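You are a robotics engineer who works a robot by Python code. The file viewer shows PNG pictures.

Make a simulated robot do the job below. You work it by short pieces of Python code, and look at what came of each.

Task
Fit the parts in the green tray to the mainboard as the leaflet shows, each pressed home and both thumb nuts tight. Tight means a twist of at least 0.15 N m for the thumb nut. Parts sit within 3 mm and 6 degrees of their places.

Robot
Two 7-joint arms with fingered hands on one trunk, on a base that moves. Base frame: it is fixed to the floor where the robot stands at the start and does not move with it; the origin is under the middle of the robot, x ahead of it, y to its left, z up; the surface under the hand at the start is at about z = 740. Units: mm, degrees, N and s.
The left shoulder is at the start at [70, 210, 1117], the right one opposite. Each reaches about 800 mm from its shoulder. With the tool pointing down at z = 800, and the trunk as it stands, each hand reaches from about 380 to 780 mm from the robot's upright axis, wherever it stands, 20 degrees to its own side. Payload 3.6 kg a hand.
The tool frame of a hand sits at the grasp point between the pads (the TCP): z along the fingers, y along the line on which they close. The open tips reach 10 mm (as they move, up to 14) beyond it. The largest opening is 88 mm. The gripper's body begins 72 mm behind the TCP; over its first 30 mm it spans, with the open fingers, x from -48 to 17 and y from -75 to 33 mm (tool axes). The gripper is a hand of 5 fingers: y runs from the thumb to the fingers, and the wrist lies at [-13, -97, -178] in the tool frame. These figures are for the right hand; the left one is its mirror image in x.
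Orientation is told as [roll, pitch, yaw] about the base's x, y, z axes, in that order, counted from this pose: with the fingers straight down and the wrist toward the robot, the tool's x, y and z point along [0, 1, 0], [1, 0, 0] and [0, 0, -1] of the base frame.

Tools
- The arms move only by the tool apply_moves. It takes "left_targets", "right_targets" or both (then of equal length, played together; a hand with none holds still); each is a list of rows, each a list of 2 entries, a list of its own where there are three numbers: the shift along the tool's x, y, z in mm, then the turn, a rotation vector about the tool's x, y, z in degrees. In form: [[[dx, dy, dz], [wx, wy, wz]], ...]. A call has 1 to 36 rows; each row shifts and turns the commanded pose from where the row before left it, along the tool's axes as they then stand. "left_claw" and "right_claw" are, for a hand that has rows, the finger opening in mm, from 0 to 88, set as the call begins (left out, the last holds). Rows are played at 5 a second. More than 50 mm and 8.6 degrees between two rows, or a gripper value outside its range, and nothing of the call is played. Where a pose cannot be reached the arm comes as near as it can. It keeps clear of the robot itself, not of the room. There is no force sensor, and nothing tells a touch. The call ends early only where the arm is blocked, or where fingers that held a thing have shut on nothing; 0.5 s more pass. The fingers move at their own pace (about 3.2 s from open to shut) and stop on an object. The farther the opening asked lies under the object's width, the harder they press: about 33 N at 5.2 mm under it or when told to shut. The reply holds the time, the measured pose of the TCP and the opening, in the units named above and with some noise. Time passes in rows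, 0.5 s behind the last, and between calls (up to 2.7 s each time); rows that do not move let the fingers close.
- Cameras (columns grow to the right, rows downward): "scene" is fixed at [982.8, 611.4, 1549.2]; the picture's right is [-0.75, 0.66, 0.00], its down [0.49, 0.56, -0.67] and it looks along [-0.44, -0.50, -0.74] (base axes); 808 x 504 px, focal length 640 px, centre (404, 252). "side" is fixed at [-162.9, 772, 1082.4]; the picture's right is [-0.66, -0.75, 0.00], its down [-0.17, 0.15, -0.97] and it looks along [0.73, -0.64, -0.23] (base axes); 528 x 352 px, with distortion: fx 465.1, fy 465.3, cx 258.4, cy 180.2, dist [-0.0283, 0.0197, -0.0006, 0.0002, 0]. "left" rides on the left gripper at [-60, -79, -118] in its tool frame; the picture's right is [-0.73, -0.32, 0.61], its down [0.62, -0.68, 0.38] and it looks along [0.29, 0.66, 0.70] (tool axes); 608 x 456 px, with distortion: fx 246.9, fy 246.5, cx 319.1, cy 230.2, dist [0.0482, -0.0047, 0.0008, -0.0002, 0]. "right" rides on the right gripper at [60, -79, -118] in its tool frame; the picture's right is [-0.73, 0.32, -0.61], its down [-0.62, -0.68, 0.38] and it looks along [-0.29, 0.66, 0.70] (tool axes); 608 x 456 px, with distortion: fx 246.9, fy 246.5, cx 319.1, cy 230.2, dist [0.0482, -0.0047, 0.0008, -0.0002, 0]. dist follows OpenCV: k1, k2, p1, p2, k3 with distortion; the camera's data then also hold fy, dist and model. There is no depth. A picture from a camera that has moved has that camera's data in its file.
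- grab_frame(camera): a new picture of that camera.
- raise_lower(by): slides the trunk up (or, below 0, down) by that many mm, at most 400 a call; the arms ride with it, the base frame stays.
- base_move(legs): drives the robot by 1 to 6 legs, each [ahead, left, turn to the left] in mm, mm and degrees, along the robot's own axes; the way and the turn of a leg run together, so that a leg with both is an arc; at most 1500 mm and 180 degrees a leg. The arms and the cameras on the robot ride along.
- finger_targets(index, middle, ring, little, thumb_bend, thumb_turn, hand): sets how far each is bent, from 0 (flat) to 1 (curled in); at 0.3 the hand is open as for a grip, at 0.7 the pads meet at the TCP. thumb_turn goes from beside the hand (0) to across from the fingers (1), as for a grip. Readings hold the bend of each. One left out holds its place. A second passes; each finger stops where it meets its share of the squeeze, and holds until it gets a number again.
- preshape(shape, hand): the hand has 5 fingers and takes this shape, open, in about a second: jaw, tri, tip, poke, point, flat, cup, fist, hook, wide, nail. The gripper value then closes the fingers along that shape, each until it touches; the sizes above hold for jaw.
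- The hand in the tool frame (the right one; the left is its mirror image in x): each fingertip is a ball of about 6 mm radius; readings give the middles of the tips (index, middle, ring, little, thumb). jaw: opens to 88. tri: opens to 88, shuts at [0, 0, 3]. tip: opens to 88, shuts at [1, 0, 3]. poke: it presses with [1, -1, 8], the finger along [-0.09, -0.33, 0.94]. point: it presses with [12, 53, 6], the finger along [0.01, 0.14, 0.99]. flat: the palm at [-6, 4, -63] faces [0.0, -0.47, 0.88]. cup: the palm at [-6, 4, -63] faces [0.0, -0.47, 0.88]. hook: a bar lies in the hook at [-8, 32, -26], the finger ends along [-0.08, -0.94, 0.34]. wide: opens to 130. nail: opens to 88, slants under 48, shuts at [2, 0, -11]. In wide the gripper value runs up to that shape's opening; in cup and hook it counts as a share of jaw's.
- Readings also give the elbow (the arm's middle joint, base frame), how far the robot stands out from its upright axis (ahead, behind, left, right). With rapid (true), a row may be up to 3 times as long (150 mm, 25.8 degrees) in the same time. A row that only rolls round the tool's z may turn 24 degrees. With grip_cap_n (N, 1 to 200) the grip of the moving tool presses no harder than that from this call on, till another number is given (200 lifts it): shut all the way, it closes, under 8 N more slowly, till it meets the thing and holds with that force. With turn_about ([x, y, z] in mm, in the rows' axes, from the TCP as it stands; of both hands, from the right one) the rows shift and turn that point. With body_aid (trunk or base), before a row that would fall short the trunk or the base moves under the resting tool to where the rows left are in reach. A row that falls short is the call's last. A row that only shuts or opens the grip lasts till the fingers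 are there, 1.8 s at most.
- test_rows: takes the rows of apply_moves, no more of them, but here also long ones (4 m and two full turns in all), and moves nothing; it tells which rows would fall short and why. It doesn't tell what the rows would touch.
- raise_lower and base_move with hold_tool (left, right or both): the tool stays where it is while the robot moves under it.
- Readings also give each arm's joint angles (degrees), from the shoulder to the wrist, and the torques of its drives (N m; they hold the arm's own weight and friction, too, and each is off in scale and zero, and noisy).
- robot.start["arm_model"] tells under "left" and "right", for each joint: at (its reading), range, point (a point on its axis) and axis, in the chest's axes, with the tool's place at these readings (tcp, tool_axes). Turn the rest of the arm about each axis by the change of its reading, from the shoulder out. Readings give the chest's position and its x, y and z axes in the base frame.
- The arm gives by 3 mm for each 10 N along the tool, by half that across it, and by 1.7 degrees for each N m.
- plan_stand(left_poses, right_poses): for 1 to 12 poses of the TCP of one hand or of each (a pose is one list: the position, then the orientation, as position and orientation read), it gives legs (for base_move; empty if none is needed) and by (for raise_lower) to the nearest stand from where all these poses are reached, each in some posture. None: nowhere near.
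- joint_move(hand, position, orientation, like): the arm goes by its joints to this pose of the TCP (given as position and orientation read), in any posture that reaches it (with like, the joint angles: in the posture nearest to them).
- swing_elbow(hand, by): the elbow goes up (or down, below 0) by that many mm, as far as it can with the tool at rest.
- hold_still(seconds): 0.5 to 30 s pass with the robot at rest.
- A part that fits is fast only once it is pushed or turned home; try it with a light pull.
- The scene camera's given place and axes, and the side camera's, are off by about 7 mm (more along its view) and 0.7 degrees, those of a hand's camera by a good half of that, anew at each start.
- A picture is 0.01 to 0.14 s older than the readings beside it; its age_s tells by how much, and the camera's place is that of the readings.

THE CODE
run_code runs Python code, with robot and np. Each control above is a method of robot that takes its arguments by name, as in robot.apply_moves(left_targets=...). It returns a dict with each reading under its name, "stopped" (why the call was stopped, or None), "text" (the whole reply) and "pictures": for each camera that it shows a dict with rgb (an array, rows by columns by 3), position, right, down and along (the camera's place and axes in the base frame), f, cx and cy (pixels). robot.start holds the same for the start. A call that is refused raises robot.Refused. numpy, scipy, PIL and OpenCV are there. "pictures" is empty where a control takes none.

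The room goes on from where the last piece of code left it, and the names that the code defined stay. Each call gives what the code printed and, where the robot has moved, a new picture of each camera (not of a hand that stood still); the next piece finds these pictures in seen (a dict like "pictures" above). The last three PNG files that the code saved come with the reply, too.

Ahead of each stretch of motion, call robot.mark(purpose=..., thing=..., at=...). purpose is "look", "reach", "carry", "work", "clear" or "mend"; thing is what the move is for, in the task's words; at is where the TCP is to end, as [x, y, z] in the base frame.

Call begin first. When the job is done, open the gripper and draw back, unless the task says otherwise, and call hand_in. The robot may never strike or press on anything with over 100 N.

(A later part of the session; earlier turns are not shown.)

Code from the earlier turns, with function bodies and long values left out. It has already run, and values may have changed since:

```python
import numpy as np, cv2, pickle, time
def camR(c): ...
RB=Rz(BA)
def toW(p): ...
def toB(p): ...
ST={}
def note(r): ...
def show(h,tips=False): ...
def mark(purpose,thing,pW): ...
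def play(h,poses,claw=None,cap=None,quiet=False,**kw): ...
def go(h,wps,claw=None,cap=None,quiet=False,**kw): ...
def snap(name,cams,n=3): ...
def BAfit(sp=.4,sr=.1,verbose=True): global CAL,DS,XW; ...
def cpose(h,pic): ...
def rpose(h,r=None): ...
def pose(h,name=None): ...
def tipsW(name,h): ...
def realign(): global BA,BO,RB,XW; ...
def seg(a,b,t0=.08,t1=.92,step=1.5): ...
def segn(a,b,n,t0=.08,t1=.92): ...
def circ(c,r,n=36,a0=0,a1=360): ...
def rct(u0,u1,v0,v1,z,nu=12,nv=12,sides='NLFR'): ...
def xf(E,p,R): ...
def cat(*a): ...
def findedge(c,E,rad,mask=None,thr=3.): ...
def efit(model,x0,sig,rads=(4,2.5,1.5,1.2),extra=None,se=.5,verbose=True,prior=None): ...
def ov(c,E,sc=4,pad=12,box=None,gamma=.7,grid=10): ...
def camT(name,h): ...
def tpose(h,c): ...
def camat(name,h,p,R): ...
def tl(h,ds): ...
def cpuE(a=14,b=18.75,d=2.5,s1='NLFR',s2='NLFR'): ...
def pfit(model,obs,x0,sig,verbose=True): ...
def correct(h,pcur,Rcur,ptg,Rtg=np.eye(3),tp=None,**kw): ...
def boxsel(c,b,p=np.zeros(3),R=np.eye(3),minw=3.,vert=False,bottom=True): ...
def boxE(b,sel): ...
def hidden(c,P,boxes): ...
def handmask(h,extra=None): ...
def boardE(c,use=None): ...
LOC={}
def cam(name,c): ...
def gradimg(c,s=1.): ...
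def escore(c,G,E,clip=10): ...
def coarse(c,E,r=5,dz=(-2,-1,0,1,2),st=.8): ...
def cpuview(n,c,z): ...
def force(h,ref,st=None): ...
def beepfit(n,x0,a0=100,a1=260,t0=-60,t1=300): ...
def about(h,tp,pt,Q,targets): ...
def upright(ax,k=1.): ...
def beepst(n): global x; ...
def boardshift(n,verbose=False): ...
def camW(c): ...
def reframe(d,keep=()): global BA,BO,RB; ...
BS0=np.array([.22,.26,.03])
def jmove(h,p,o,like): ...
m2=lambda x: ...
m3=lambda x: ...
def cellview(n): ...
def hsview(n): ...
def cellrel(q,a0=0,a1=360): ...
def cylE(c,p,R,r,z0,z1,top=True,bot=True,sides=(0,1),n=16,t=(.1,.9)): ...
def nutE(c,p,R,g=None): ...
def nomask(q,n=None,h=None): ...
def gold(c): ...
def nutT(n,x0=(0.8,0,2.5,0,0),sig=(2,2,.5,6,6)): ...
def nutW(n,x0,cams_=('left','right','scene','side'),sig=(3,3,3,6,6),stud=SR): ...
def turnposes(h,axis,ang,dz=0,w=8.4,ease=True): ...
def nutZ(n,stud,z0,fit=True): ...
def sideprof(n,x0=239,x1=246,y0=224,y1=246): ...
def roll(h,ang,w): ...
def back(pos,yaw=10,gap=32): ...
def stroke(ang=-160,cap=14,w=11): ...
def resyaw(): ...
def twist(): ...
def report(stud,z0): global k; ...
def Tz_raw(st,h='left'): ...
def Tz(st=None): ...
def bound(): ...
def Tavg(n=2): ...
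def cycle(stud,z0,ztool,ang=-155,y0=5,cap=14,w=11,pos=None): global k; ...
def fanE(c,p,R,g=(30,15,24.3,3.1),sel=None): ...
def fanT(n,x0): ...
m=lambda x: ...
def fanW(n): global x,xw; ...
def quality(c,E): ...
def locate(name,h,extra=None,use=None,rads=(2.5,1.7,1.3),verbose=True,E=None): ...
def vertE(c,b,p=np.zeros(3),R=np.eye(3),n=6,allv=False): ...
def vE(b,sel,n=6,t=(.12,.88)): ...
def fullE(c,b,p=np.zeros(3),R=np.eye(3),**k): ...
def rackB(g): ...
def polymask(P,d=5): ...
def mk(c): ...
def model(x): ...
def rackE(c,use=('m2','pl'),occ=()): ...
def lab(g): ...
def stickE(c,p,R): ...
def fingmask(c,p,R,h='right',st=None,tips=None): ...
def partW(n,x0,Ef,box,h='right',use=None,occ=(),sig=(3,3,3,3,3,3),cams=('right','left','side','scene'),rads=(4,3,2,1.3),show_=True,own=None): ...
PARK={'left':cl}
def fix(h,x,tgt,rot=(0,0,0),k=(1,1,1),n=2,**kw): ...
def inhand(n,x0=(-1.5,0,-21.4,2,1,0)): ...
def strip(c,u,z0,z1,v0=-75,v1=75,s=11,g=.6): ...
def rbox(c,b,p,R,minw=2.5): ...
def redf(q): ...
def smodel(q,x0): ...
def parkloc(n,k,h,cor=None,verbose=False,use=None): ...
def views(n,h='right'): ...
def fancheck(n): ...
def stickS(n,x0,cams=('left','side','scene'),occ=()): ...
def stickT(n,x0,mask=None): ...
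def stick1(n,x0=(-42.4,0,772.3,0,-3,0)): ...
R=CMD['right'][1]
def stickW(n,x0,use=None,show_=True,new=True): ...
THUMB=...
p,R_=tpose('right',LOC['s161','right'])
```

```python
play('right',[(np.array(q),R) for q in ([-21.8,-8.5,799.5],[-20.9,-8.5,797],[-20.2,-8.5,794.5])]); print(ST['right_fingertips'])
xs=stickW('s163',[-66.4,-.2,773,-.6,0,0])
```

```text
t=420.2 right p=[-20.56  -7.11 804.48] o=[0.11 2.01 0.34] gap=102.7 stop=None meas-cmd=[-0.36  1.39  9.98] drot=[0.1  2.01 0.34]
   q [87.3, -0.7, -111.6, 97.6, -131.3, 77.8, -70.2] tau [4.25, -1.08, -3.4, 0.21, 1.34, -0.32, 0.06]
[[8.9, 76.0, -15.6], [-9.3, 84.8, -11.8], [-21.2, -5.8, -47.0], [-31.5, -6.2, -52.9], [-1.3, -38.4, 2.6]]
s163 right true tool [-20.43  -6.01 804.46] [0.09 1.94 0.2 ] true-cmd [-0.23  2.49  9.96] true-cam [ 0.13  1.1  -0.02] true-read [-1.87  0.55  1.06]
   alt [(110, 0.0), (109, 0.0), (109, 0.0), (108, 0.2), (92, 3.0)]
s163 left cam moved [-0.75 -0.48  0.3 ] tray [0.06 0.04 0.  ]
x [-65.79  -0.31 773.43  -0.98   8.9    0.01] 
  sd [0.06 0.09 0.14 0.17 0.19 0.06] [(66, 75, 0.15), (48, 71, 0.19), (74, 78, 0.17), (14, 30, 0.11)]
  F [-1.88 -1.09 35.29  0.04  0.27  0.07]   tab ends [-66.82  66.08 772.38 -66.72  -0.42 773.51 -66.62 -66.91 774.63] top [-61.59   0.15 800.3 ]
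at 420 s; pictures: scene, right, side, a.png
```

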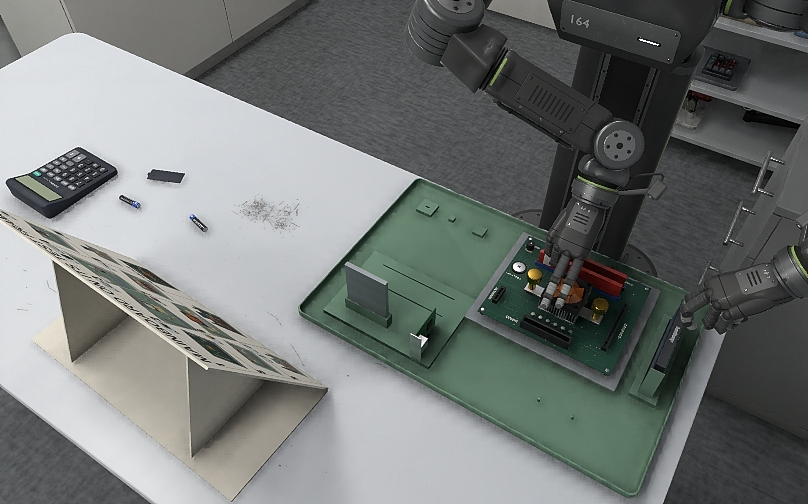

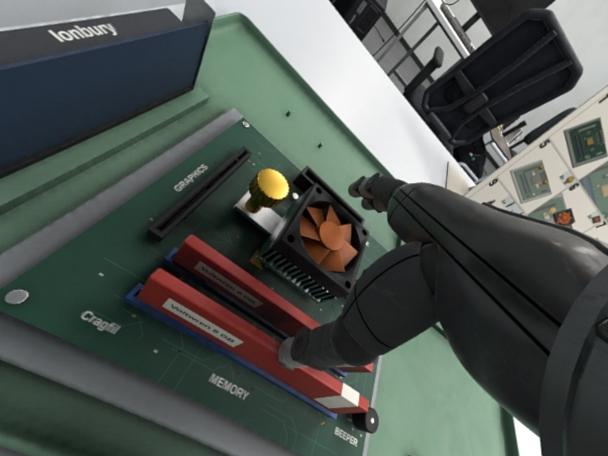

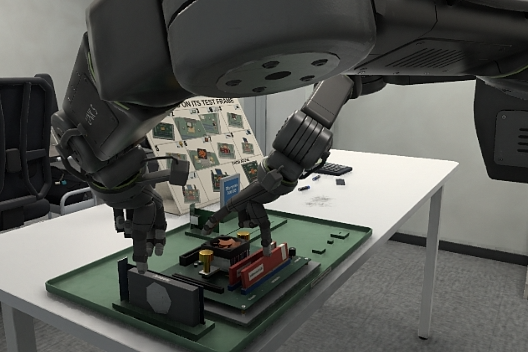

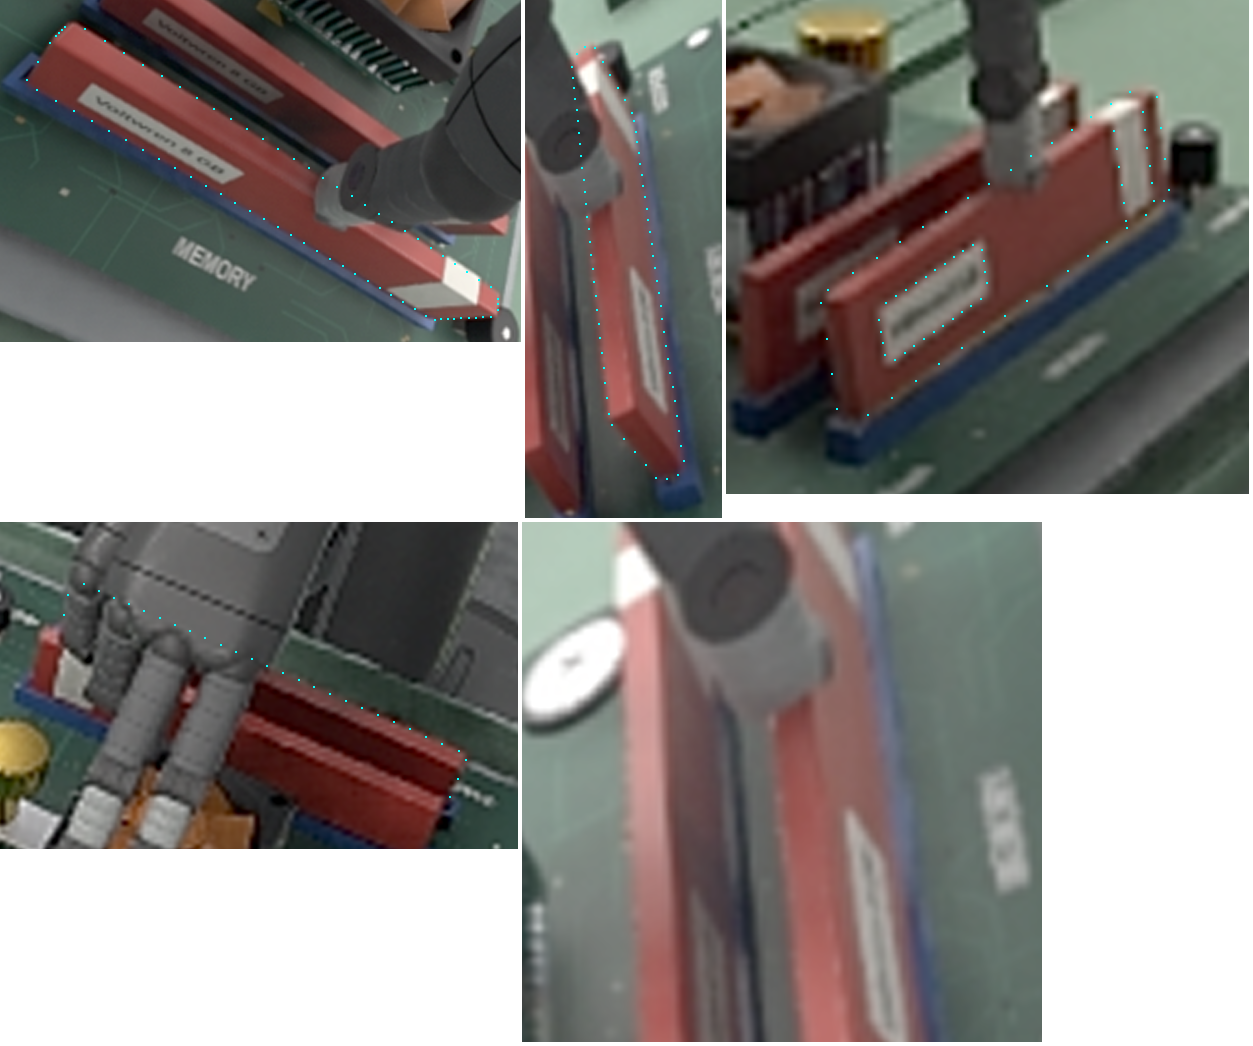

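```python
play('right',[(np.array(q),R) for q in ([-21.2,-9,793],[-22.2,-9,792],[-23,-9,791.5])]); print(ST['right_fingertips'])
xs=stickW('s164',[-66.4,-.2,772.6,-.3,0,0])
```

```text
t=421.4 right p=[-22.9   -7.89 804.27] o=[0.3  2.19 0.42] gap=99.7 stop=None meas-cmd=[ 0.1   1.11 12.77] drot=[0.29 2.19 0.41]
   q [87.3, -0.3, -111.6, 98.1, -131.1, 77.7, -70.2] tau [0.38, -1.9, -5.67, -0.53, 1.59, -0.8, 0.18]
[[8.9, 76.0, -15.6], [-9.3, 84.8, -11.8], [-21.2, -5.8, -47.0], [-31.5, -6.2, -52.9], [1.1, -34.8, 2.6]]
s164 right true tool [-23.45  -7.72 804.76] [0.23 2.25 0.27] true-cmd [-0.45  1.28 13.26] true-cam [-0.55  0.18  0.5 ] true-read [-0.86  1.19  1.36]
   alt [(119, 0.0), (118, 0.0), (117, 0.0), (116, 2.3), (82, 4.0)]
s164 left cam moved [-0.81 -0.68  0.55] tray [0.03 0.07 0.01]
x [-65.83  -0.3  773.15  -0.63  10.11  -0.1 ] 
  sd [0.06 0.09 0.14 0.17 0.19 0.06] [(63, 74, 0.09), (48, 70, 0.17), (74, 77, 0.18), (16, 30, 0.09)]
  F [-4.17 -4.29 45.76  0.06  0.32  0.16]   tab ends [-66.83  66.13 772.5  -66.88  -0.37 773.24 -66.94 -66.86 773.99] top [-61.05  -0.01 799.93]
at 421 s; pictures: scene, right, side, a.png
```

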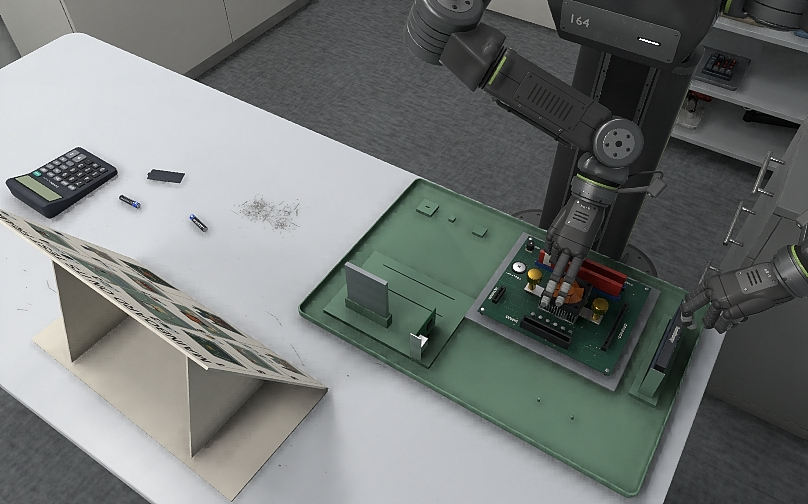

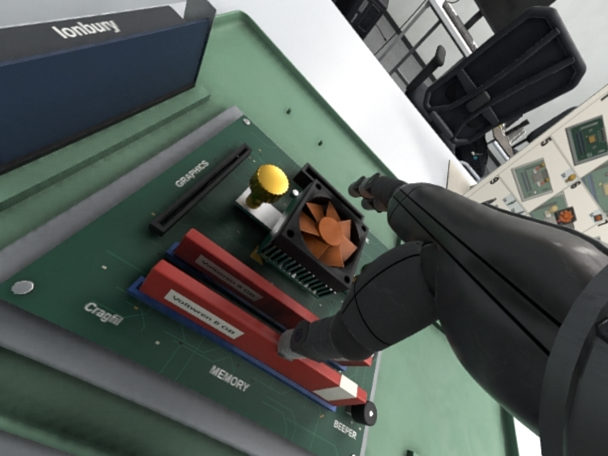

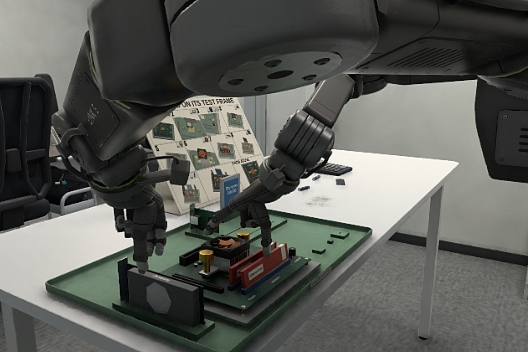

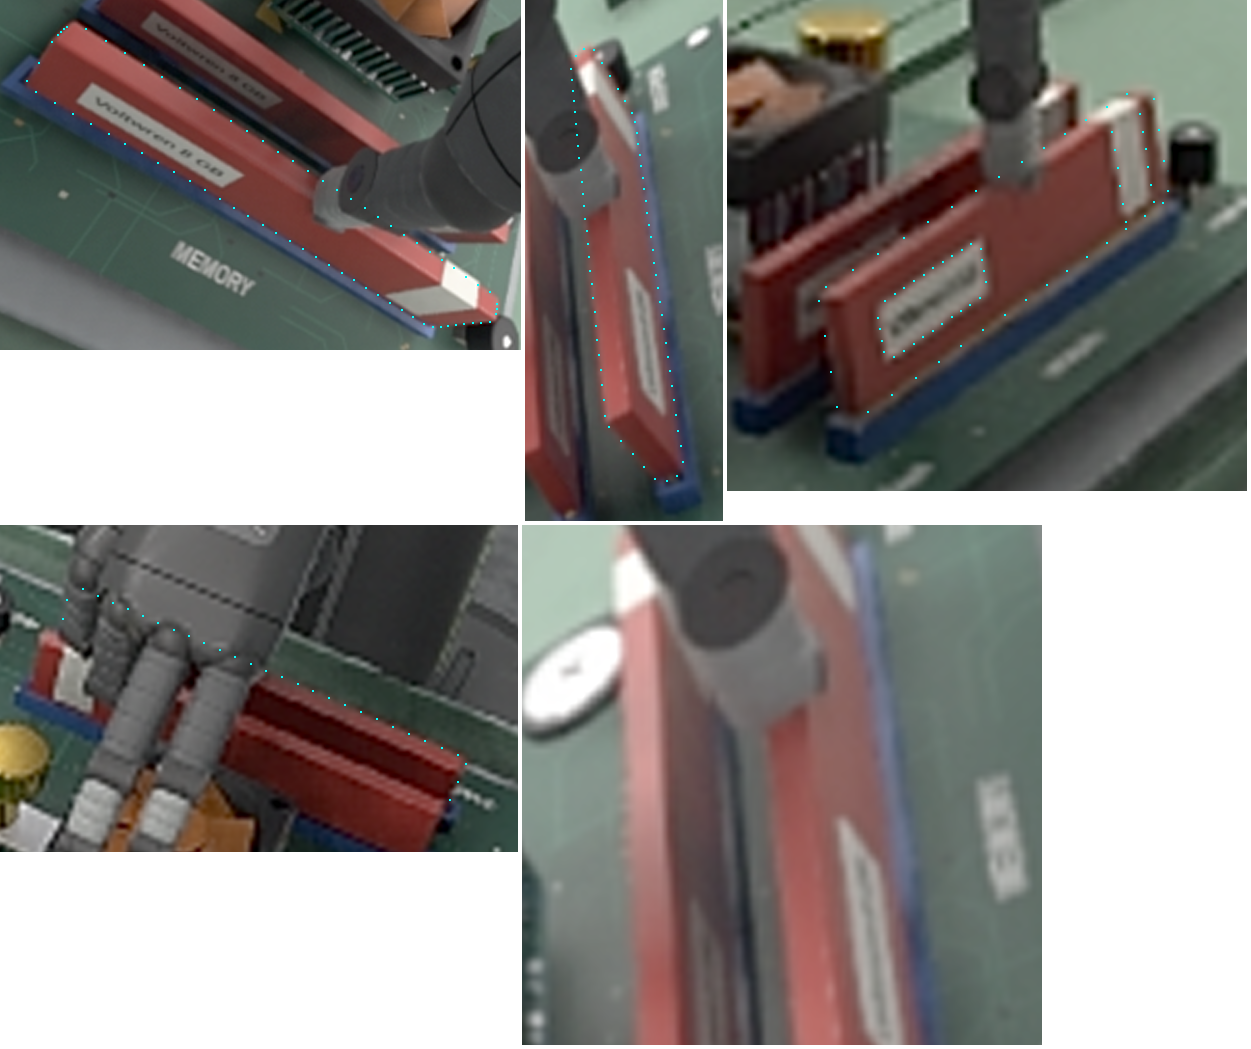

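```python
play('right',[(np.array(q),R) for q in ([-24.3,-9,791.8],[-25.6,-9,792])]); print(ST['right_fingertips'])
xs=stickW('s165',[-66.4,-.2,772.6,-.3,1,0])
```

```text
t=422.5 right p=[-26.68  -9.39 803.62] o=[0.29 2.22 0.56] gap=96.6 stop=None meas-cmd=[-1.08 -0.39 11.62] drot=[0.28 2.23 0.55]
   q [87.3, -0.4, -111.7, 98.7, -131.4, 78.1, -69.8] tau [2.91, -1.48, -3.81, -0.53, 1.11, -1.25, 0.33]
[[8.9, 76.0, -15.6], [-9.3, 84.8, -11.8], [-21.2, -5.8, -47.0], [-31.5, -6.2, -52.9], [1.3, -33.2, 3.5]]
s165 right true tool [-26.26  -8.25 804.7 ] [0.22 2.07 0.43] true-cmd [-0.66  0.75 12.7 ] true-cam [0.42 1.14 1.08] true-read [-0.3   1.11  0.4 ]
   alt [(123, 0.0), (122, 0.0), (122, 0.0), (109, 2.7), (62, 4.0)]
s165 left cam moved [-1.04 -1.24  0.79] tray [0.01 0.09 0.02]
x [-65.81  -0.14 772.89  -0.4    9.73  -0.07] 
  sd [0.06 0.08 0.13 0.16 0.2  0.07] [(61, 75, 0.07), (48, 70, 0.15), (74, 77, 0.16), (16, 30, 0.1)]
  F [-5.11 -6.24 42.04 -0.04  0.23  0.16]   tab ends [-66.79  66.32 772.51 -66.83  -0.18 772.98 -66.86 -66.68 773.45] top [-61.22   0.05 799.7 ]
at 422 s; pictures: scene, side, a.png
```

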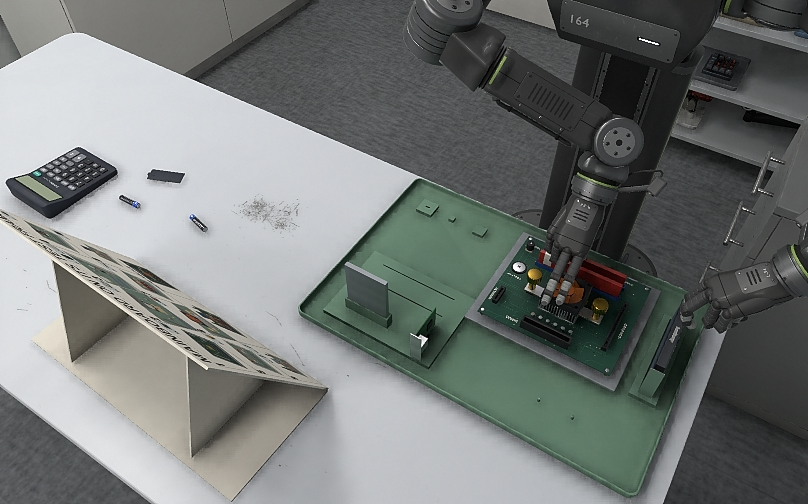

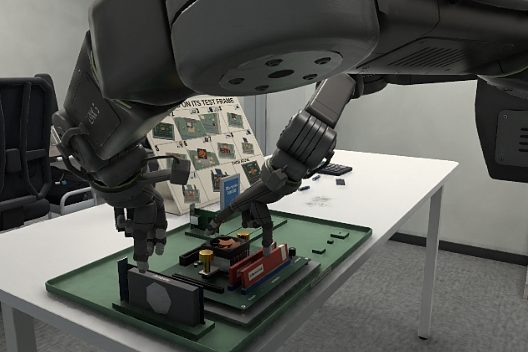

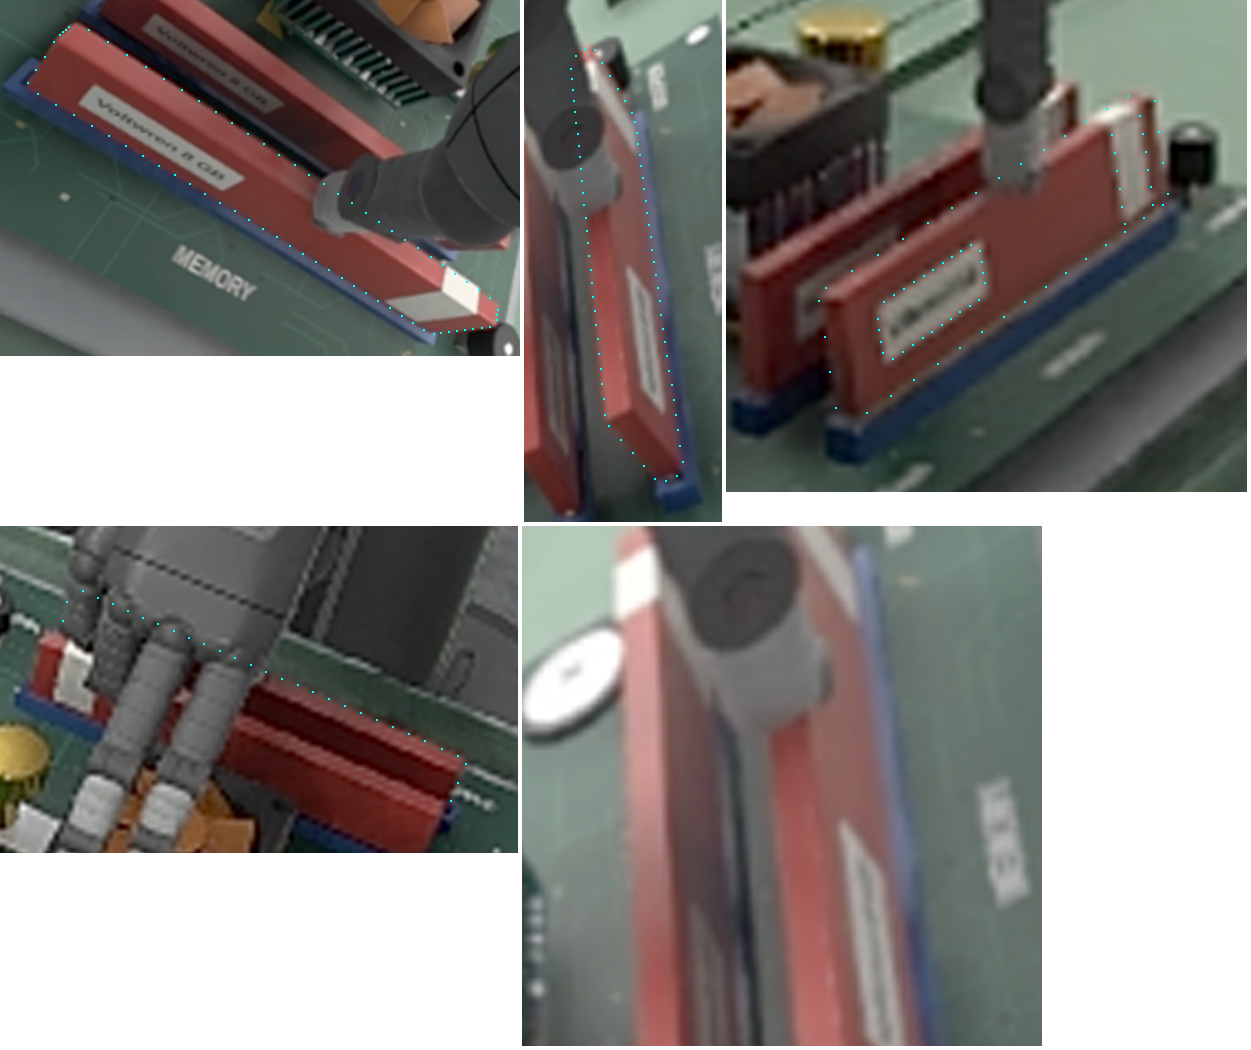

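```python
play('right',[(np.array(q),R) for q in ([-26.8,-9.3,792.3],[-28,-9.6,792.8])]); print(ST['right_fingertips'])
xs=stickW('s166',[-66.4,-.2,772.5,-.2,1,0])
```

```text
t=423.5 right p=[-28.8   -9.55 804.49] o=[0.31 2.   0.67] gap=96.7 stop=None meas-cmd=[-0.8   0.05 11.69] drot=[0.29 2.   0.67]
   q [87.3, -0.3, -111.8, 99.3, -131.8, 78.4, -69.2] tau [2.15, -2.74, -2.93, 0.16, 1.6, -1.51, 0.24]
[[8.9, 76.0, -15.6], [-9.3, 84.8, -11.8], [-21.2, -5.8, -47.0], [-31.5, -6.2, -52.9], [3.2, -34.0, 2.7]]
s166 right true tool [-28.01  -8.98 804.09] [0.29 1.91 0.47] true-cmd [-0.01  0.62 11.29] true-cam [ 0.79  0.57 -0.41] true-read [-0.77  1.15  0.79]
   alt [(125, 0.0), (125, 0.0), (125, 0.0), (124, 0.1), (109, 2.8)]
s166 left cam moved [-0.84 -1.22  0.75] tray [ 0.13  0.12 -0.01]
x [-65.9   -0.24 772.45  -0.3    6.66  -0.02] 
  sd [0.07 0.09 0.14 0.17 0.21 0.07] [(59, 75, 0.12), (45, 70, 0.19), (73, 77, 0.18), (16, 30, 0.1)]
  F [-1.57 -6.32 40.04  0.    0.19  0.12]   tab ends [-66.59  66.22 772.14 -66.59  -0.27 772.49 -66.59 -66.77 772.84] top [-62.74  -0.1  799.46]
at 424 s; pictures: scene, side, a.png
```

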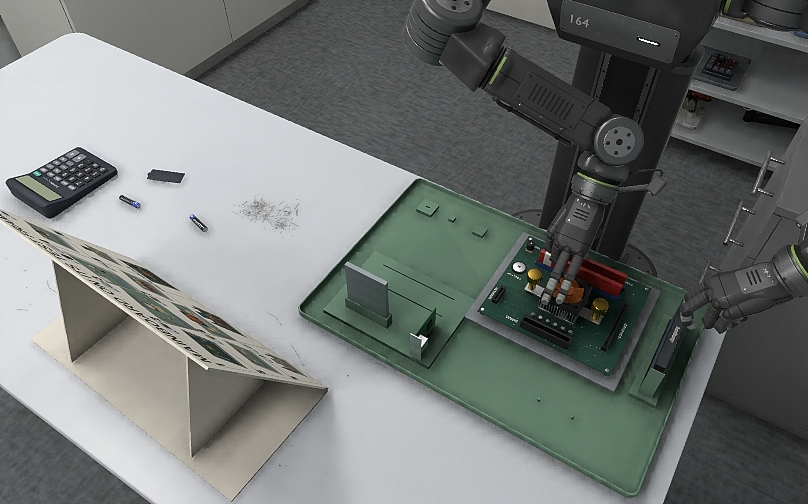

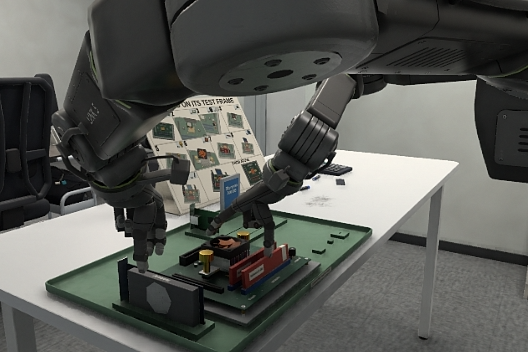

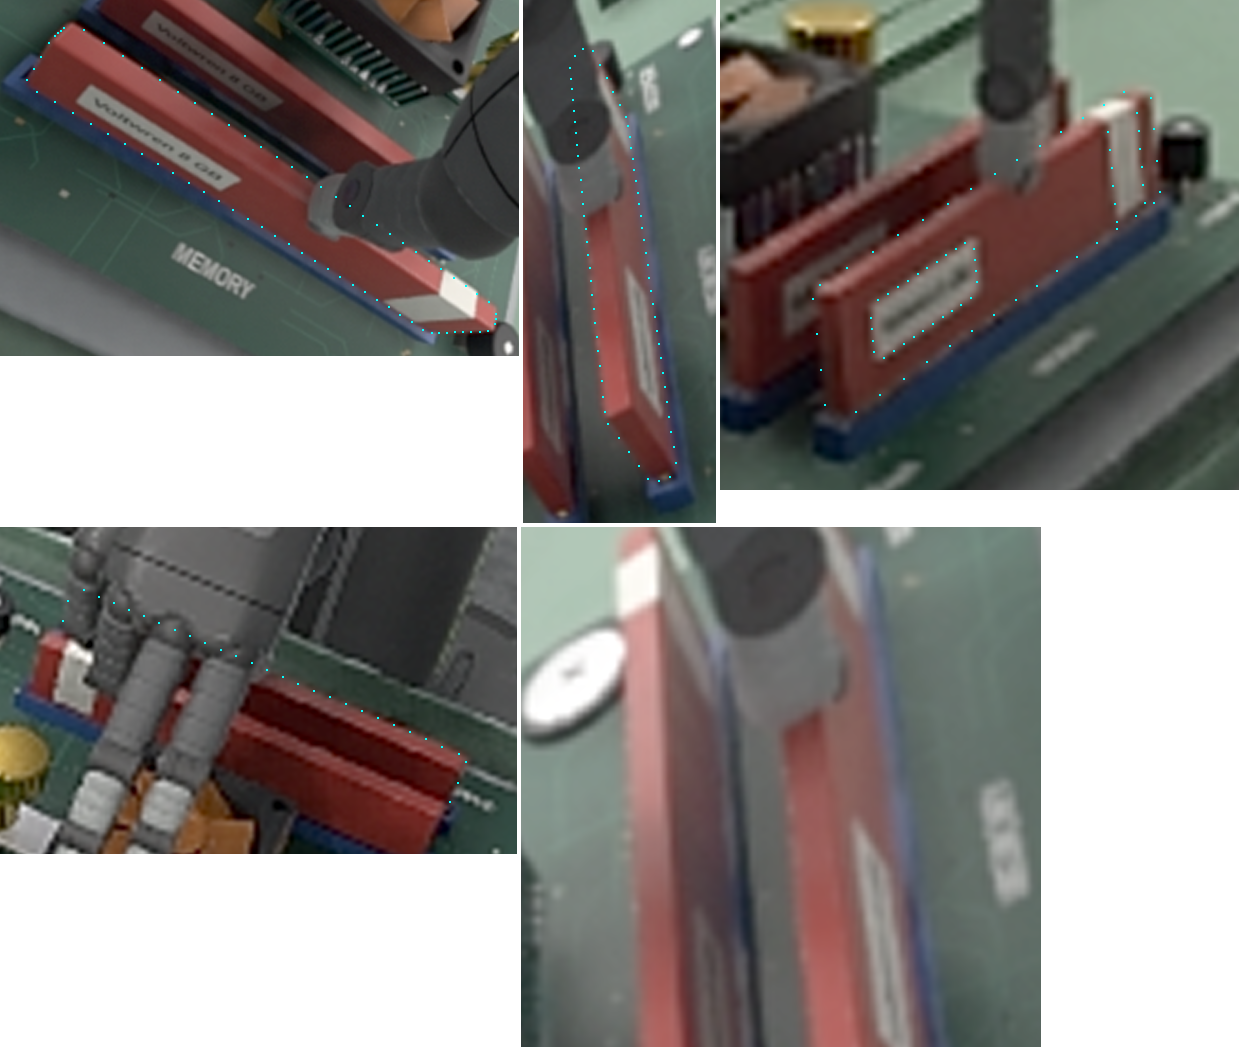

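```python
play('right',[(np.array(q),R) for q in ([-29,-9.6,792.8],[-29.8,-9.6,792.8])]); print(ST['right_fingertips'])
xs=stickW('s167',[-66.4,-.2,772.3,-.1,1,0])
```

```text
t=424.6 right p=[-29.74 -10.93 803.4 ] o=[0.29 1.85 0.83] gap=94.6 stop=None meas-cmd=[ 0.06 -1.33 10.6 ] drot=[0.28 1.86 0.82]
   q [87.4, -0.3, -111.9, 99.8, -131.9, 78.6, -68.9] tau [3.2, -3.51, -2.06, -0.46, 1.01, -1.64, 0.43]
[[8.9, 76.0, -15.6], [-9.3, 84.8, -11.8], [-21.2, -5.8, -47.0], [-31.5, -6.2, -52.9], [4.1, -31.6, 3.0]]
s167 right true tool [-30.08  -9.58 804.59] [0.25 1.78 0.55] true-cmd [-0.28  0.02 11.79] true-cam [-0.34  1.35  1.19] true-read [-1.15  0.99  0.59]
   alt [(122, 0.0), (121, 0.0), (113, 1.2), (106, 2.9), (48, 1.8)]
s167 left cam moved [-0.84 -1.59  0.67] tray [ 0.14  0.13 -0.02]
x [-65.9   -0.2  772.39  -0.24   6.68  -0.03] 
  sd [0.07 0.09 0.14 0.18 0.22 0.07] [(57, 75, 0.14), (44, 70, 0.18), (73, 77, 0.18), (17, 30, 0.18)]
  F [-3.36 -8.46 38.77 -0.    0.25  0.22]   tab ends [-66.57  66.27 772.14 -66.6   -0.22 772.43 -66.62 -66.72 772.71] top [-62.73  -0.08 799.4 ]
at 425 s; pictures: scene, side, a.png
```

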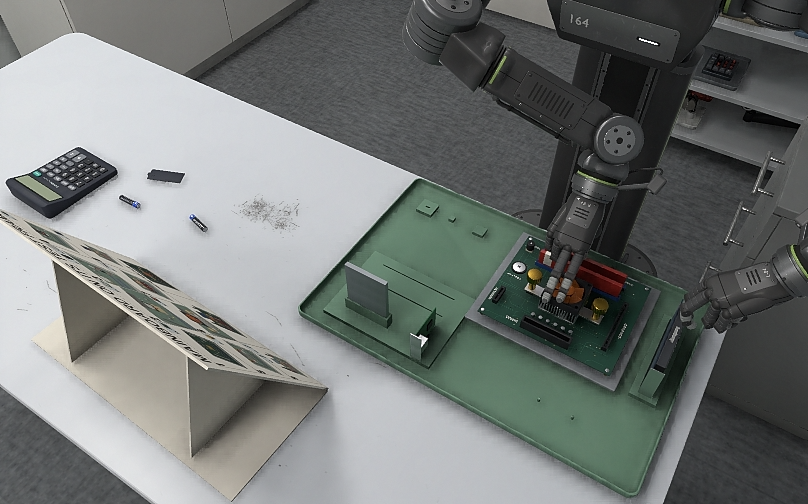

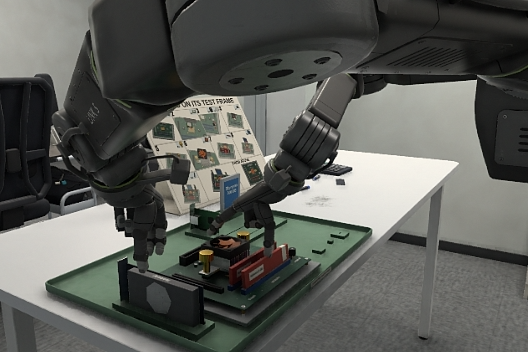

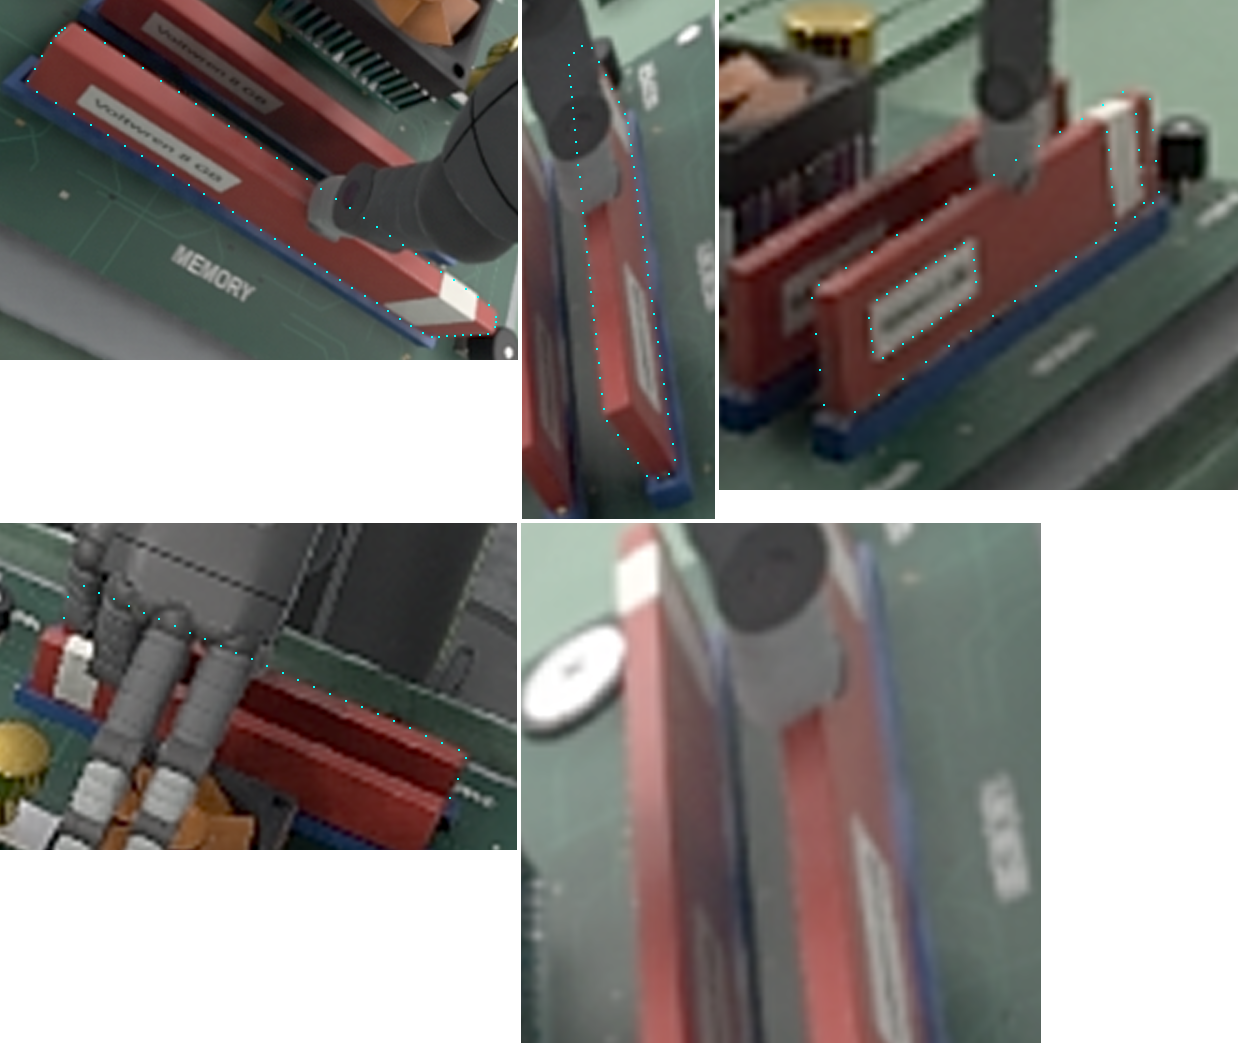

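```python
play('right',[(np.array(q),R) for q in ([-29.8,-9.6,794.5],[-29.8,-9.6,796])]); print(ST['right_fingertips'])
xs=stickW('s168',[-66.4,-.2,772.3,-.1,1,0])
```

```text
t=425.6 right p=[-30.95  -9.84 804.83] o=[0.22 1.74 0.75] gap=94.3 stop=None meas-cmd=[-1.15 -0.24  8.83] drot=[0.21 1.74 0.75]
   q [87.5, -0.2, -112.0, 100.1, -132.1, 78.8, -68.7] tau [7.37, -3.09, 0.08, -1.48, -0.06, -1.55, 0.41]
[[8.9, 76.0, -15.6], [-9.3, 84.8, -11.8], [-21.2, -5.8, -47.0], [-31.5, -6.2, -52.9], [4.1, -31.3, 2.2]]
s168 right true tool [-30.59 -10.14 805.07] [0.2  1.6  0.61] true-cmd [-0.79 -0.54  9.07] true-cam [ 0.36 -0.3   0.25] true-read [-0.78  0.58 -0.13]
   alt [(130, 0.0), (129, 0.0), (112, 2.8), (82, 2.6), (66, 3.8)]
s168 left cam moved [-0.92 -1.53  0.72] tray [ 0.09  0.17 -0.  ]
x [-65.87  -0.17 772.48  -0.36   6.91  -0.03] 
  sd [0.07 0.08 0.14 0.17 0.22 0.07] [(57, 76, 0.1), (45, 70, 0.21), (73, 77, 0.19), (17, 30, 0.15)]
  F [-6.26 -9.37 32.26  0.03  0.23  0.11]   tab ends [-66.59  66.3  772.11 -66.6   -0.2  772.53 -66.61 -66.7  772.95] top [-62.6    0.   799.49]
at 426 s; pictures: scene, side, a.png
```

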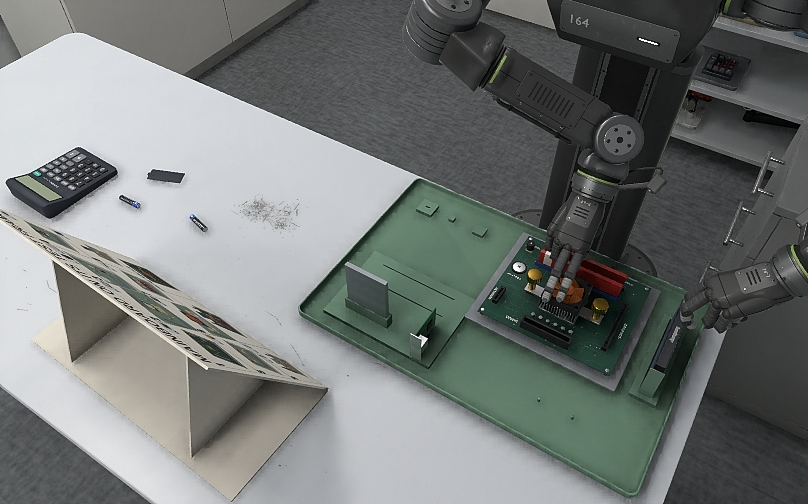

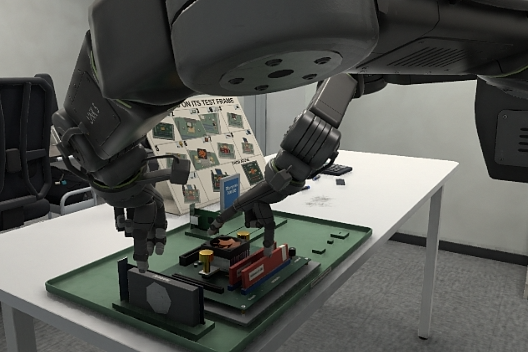

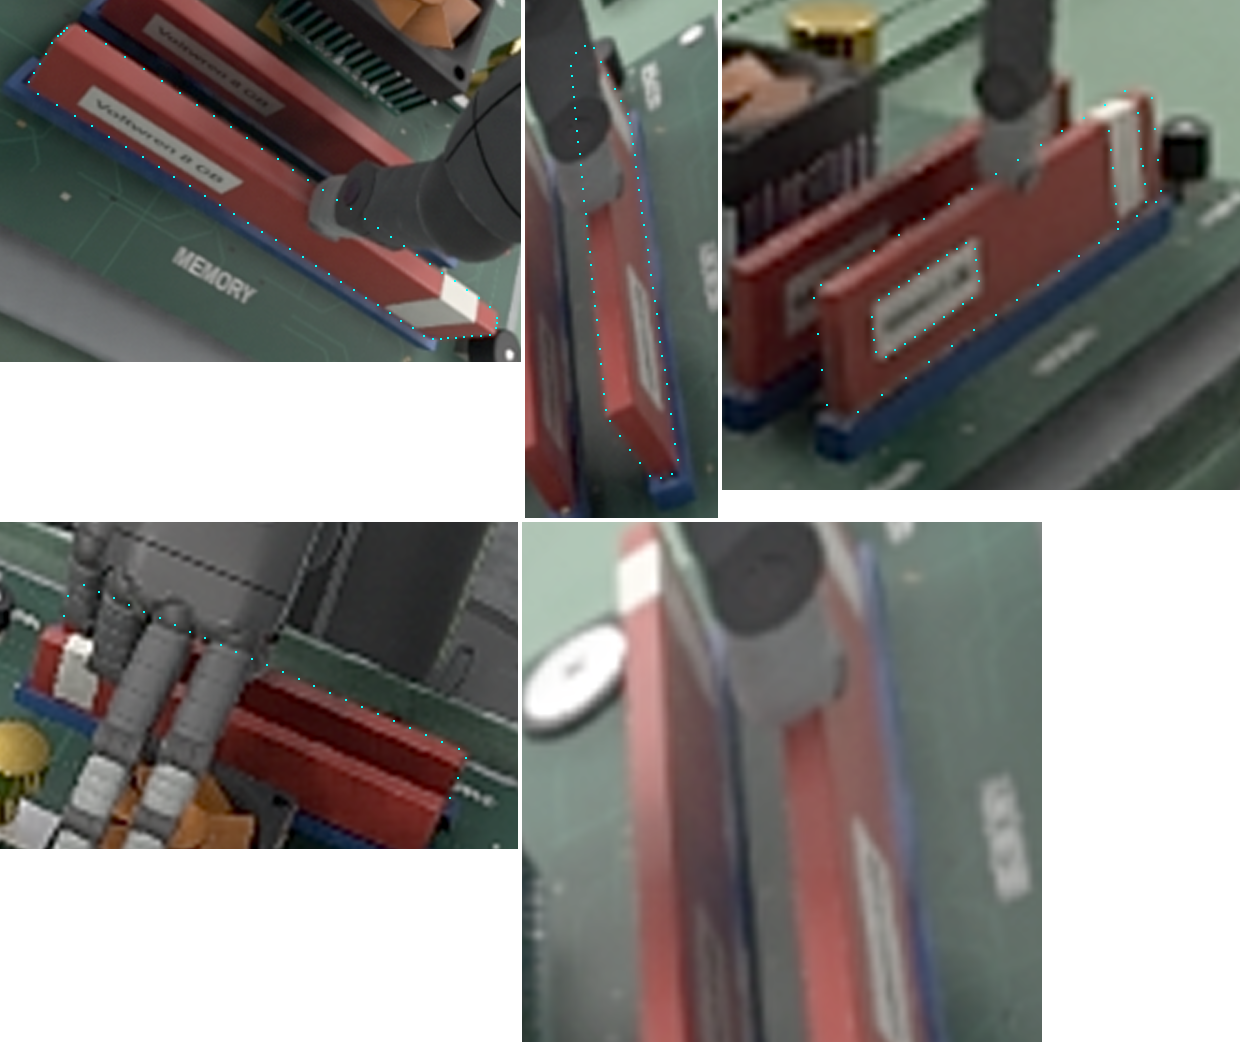

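```python
play('right',[(np.array([-29.8,-8,799.]),R)],cap=200,quiet=True)
note(robot.finger_targets(thumb_bend=.42,thumb_turn=1.,hand='right')); show('right',True)
xs=stickW('s169',[-66.4,-.2,772.3,-.1,1,0])
```

```text
t=427.9 right p=[-33.82  -7.18 796.73] o=[-0.19  0.56  0.38] gap=97.2 stop=None meas-cmd=[-4.02  0.82 -2.27] drot=[-0.19  0.56  0.38]
   q [86.7, -1.4, -113.0, 100.1, -133.7, 79.8, -66.7] tau [24.84, 0.89, 8.39, -5.98, -4.09, 0.9, 0.35]
   tips [[8.9, 76.0, -15.6], [-9.3, 84.8, -11.8], [-21.2, -5.8, -47.0], [-31.5, -6.2, -52.9], [-7.5, -33.6, 1.0]] bend [0.06, 0.05, 0.95, 0.97, 0.51, 0.97]
s169 right true tool [-36.64  -7.2  797.11] [-0.24  0.36  0.31] true-cmd [-6.84  0.8  -1.89] true-cam [-2.82 -0.02  0.38] true-read [-3.26  0.79  0.01]
   alt [(114, 0.0), (113, 0.0), (112, 0.1), (98, 2.9), (89, 4.6)]
s169 left cam moved [-3.03 -0.94  0.97] tray [ 2.33  0.49 -0.16]
x [-65.65  -0.02 771.76  -0.39  10.16  -0.27] 
  sd [0.08 0.1  0.19 0.21 0.24 0.09] [(48, 78, 0.09), (52, 70, 0.15), (65, 77, 0.83), (16, 30, 0.1)]
  F [-15.72  -4.14  -1.16   0.14   0.22  -0.09]   tab ends [-66.44  66.44 771.37 -66.71  -0.06 771.86 -66.98 -66.56 772.34] top [-60.86   0.15 798.54]
at 428 s; pictures: scene, right, side, a.png
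```

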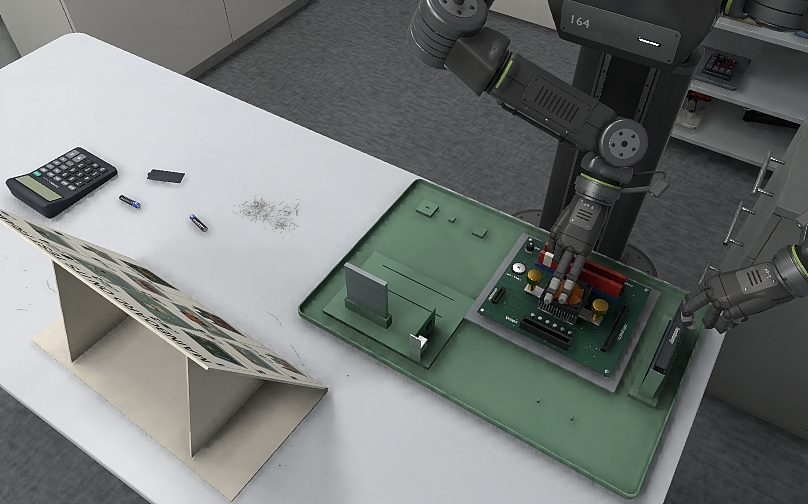

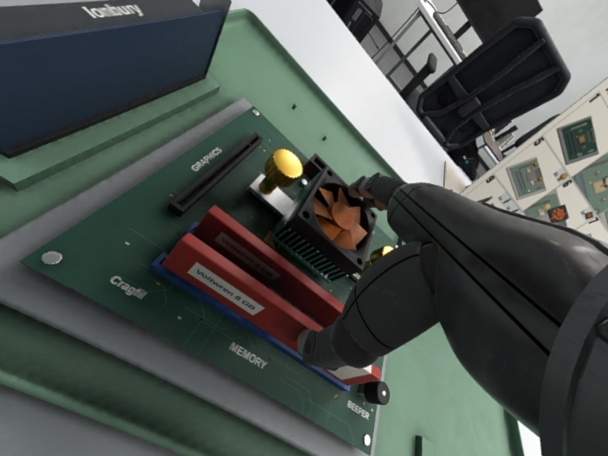

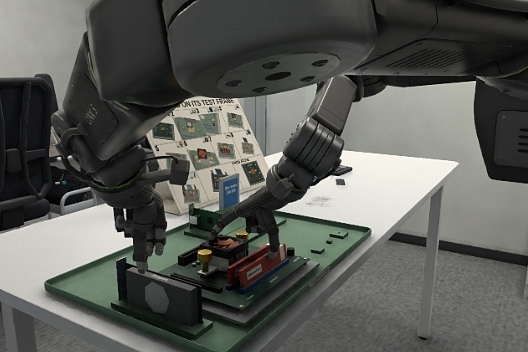

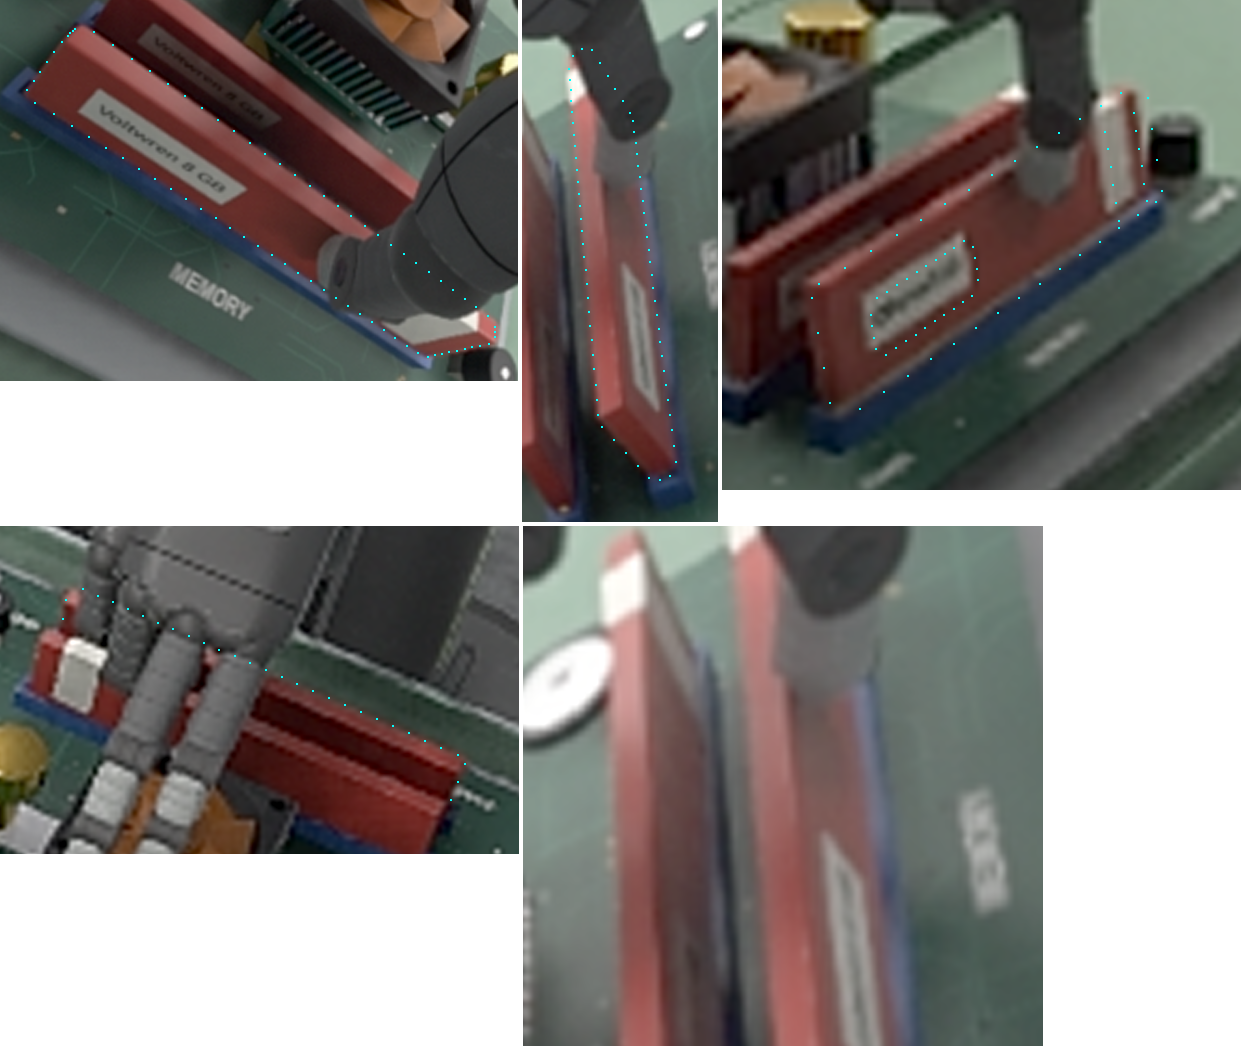

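```python
mark('mend','memory stick',[-45,-7,819])
play('right',[(np.array(q),R) for q in ([-35,-8,800],[-40,-8,805],[-43,-7.5,813],[-45,-7,819])])
ref=dict(ST); snap('s170',['right','left','scene','side']); d=boardshift('s170')-BS0; print(d)
import copy
PARK['left']=dict(PARK['left']); pl=PARK['left']; pB=toB(pl['position']); RBl=RB@camR(pl)
reframe(d,keep=('s170',)); pl['position']=toW(pB); pl['right'],pl['down'],pl['along']=(RB.T@RBl).T
print(boardshift('s170')-BS0)
xs=stickW('s170',[-66.1,-.2,772.4,-.2,4,0],new=False); stick1('s170'); fancheck('s170')
```

```text
t=429.4 right p=[-44.78  -7.06 817.23] o=[-0.08  0.41  0.24] gap=100.2 stop=None meas-cmd=[ 0.22 -0.06 -1.77] drot=[-0.09  0.41  0.24]
   q [91.4, -1.8, -112.8, 104.2, -130.1, 81.1, -63.9] tau [19.46, -0.6, 8.0, -0.43, -0.75, 0.2, 0.18]
[ 3.    0.6  -0.14]
[-0.01 -0.    0.  ]
s170 right true tool [-47.22  -6.88 817.74] [-0.1   0.23  0.26] true-cmd [-2.22  0.12 -1.26] true-cam [0.54 0.89 0.52] true-read [-0.75  0.37  1.14]
   alt [(127, 0.0), (126, 0.0), (101, 4.2), (101, 4.3), (80, 4.9)]
s170 left cam moved [ 0.36 -0.38 -0.02] tray [-0.01 -0.    0.  ]
x [-66.02  -0.13 772.38   0.1    5.28   0.11] 
  sd [0.09 0.1  0.16 0.2  0.24 0.09] [(72, 114, 0.09), (70, 71, 0.22), (73, 78, 0.18), (21, 29, 0.25)]
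  F [-0. -0. -0. -0. -0. -0.]   tab ends [-66.7   66.38 772.52 -66.57  -0.12 772.4  -66.44 -66.62 772.28] top [-63.51  -0.17 799.46]
x [-42.35   0.2  772.3   -0.     0.99  -0.01] 
  sd [0.11 0.11 0.12 0.14 0.32 0.07] [(78, 111, 0.09), (68, 68, 0.2), (44, 45, 0.12), (36, 44, 0.13)]
x [ 14.99   0.32 806.67   0.4    0.05   0.33] 
  sd [0.11 0.09 0.11 0.18 0.16 0.19] [(118, 125, 0.13), (84, 99, 0.26), (68, 68, 0.35), (60, 75, 0.37)]
at 429 s; pictures: scene, right, side, a.png
```

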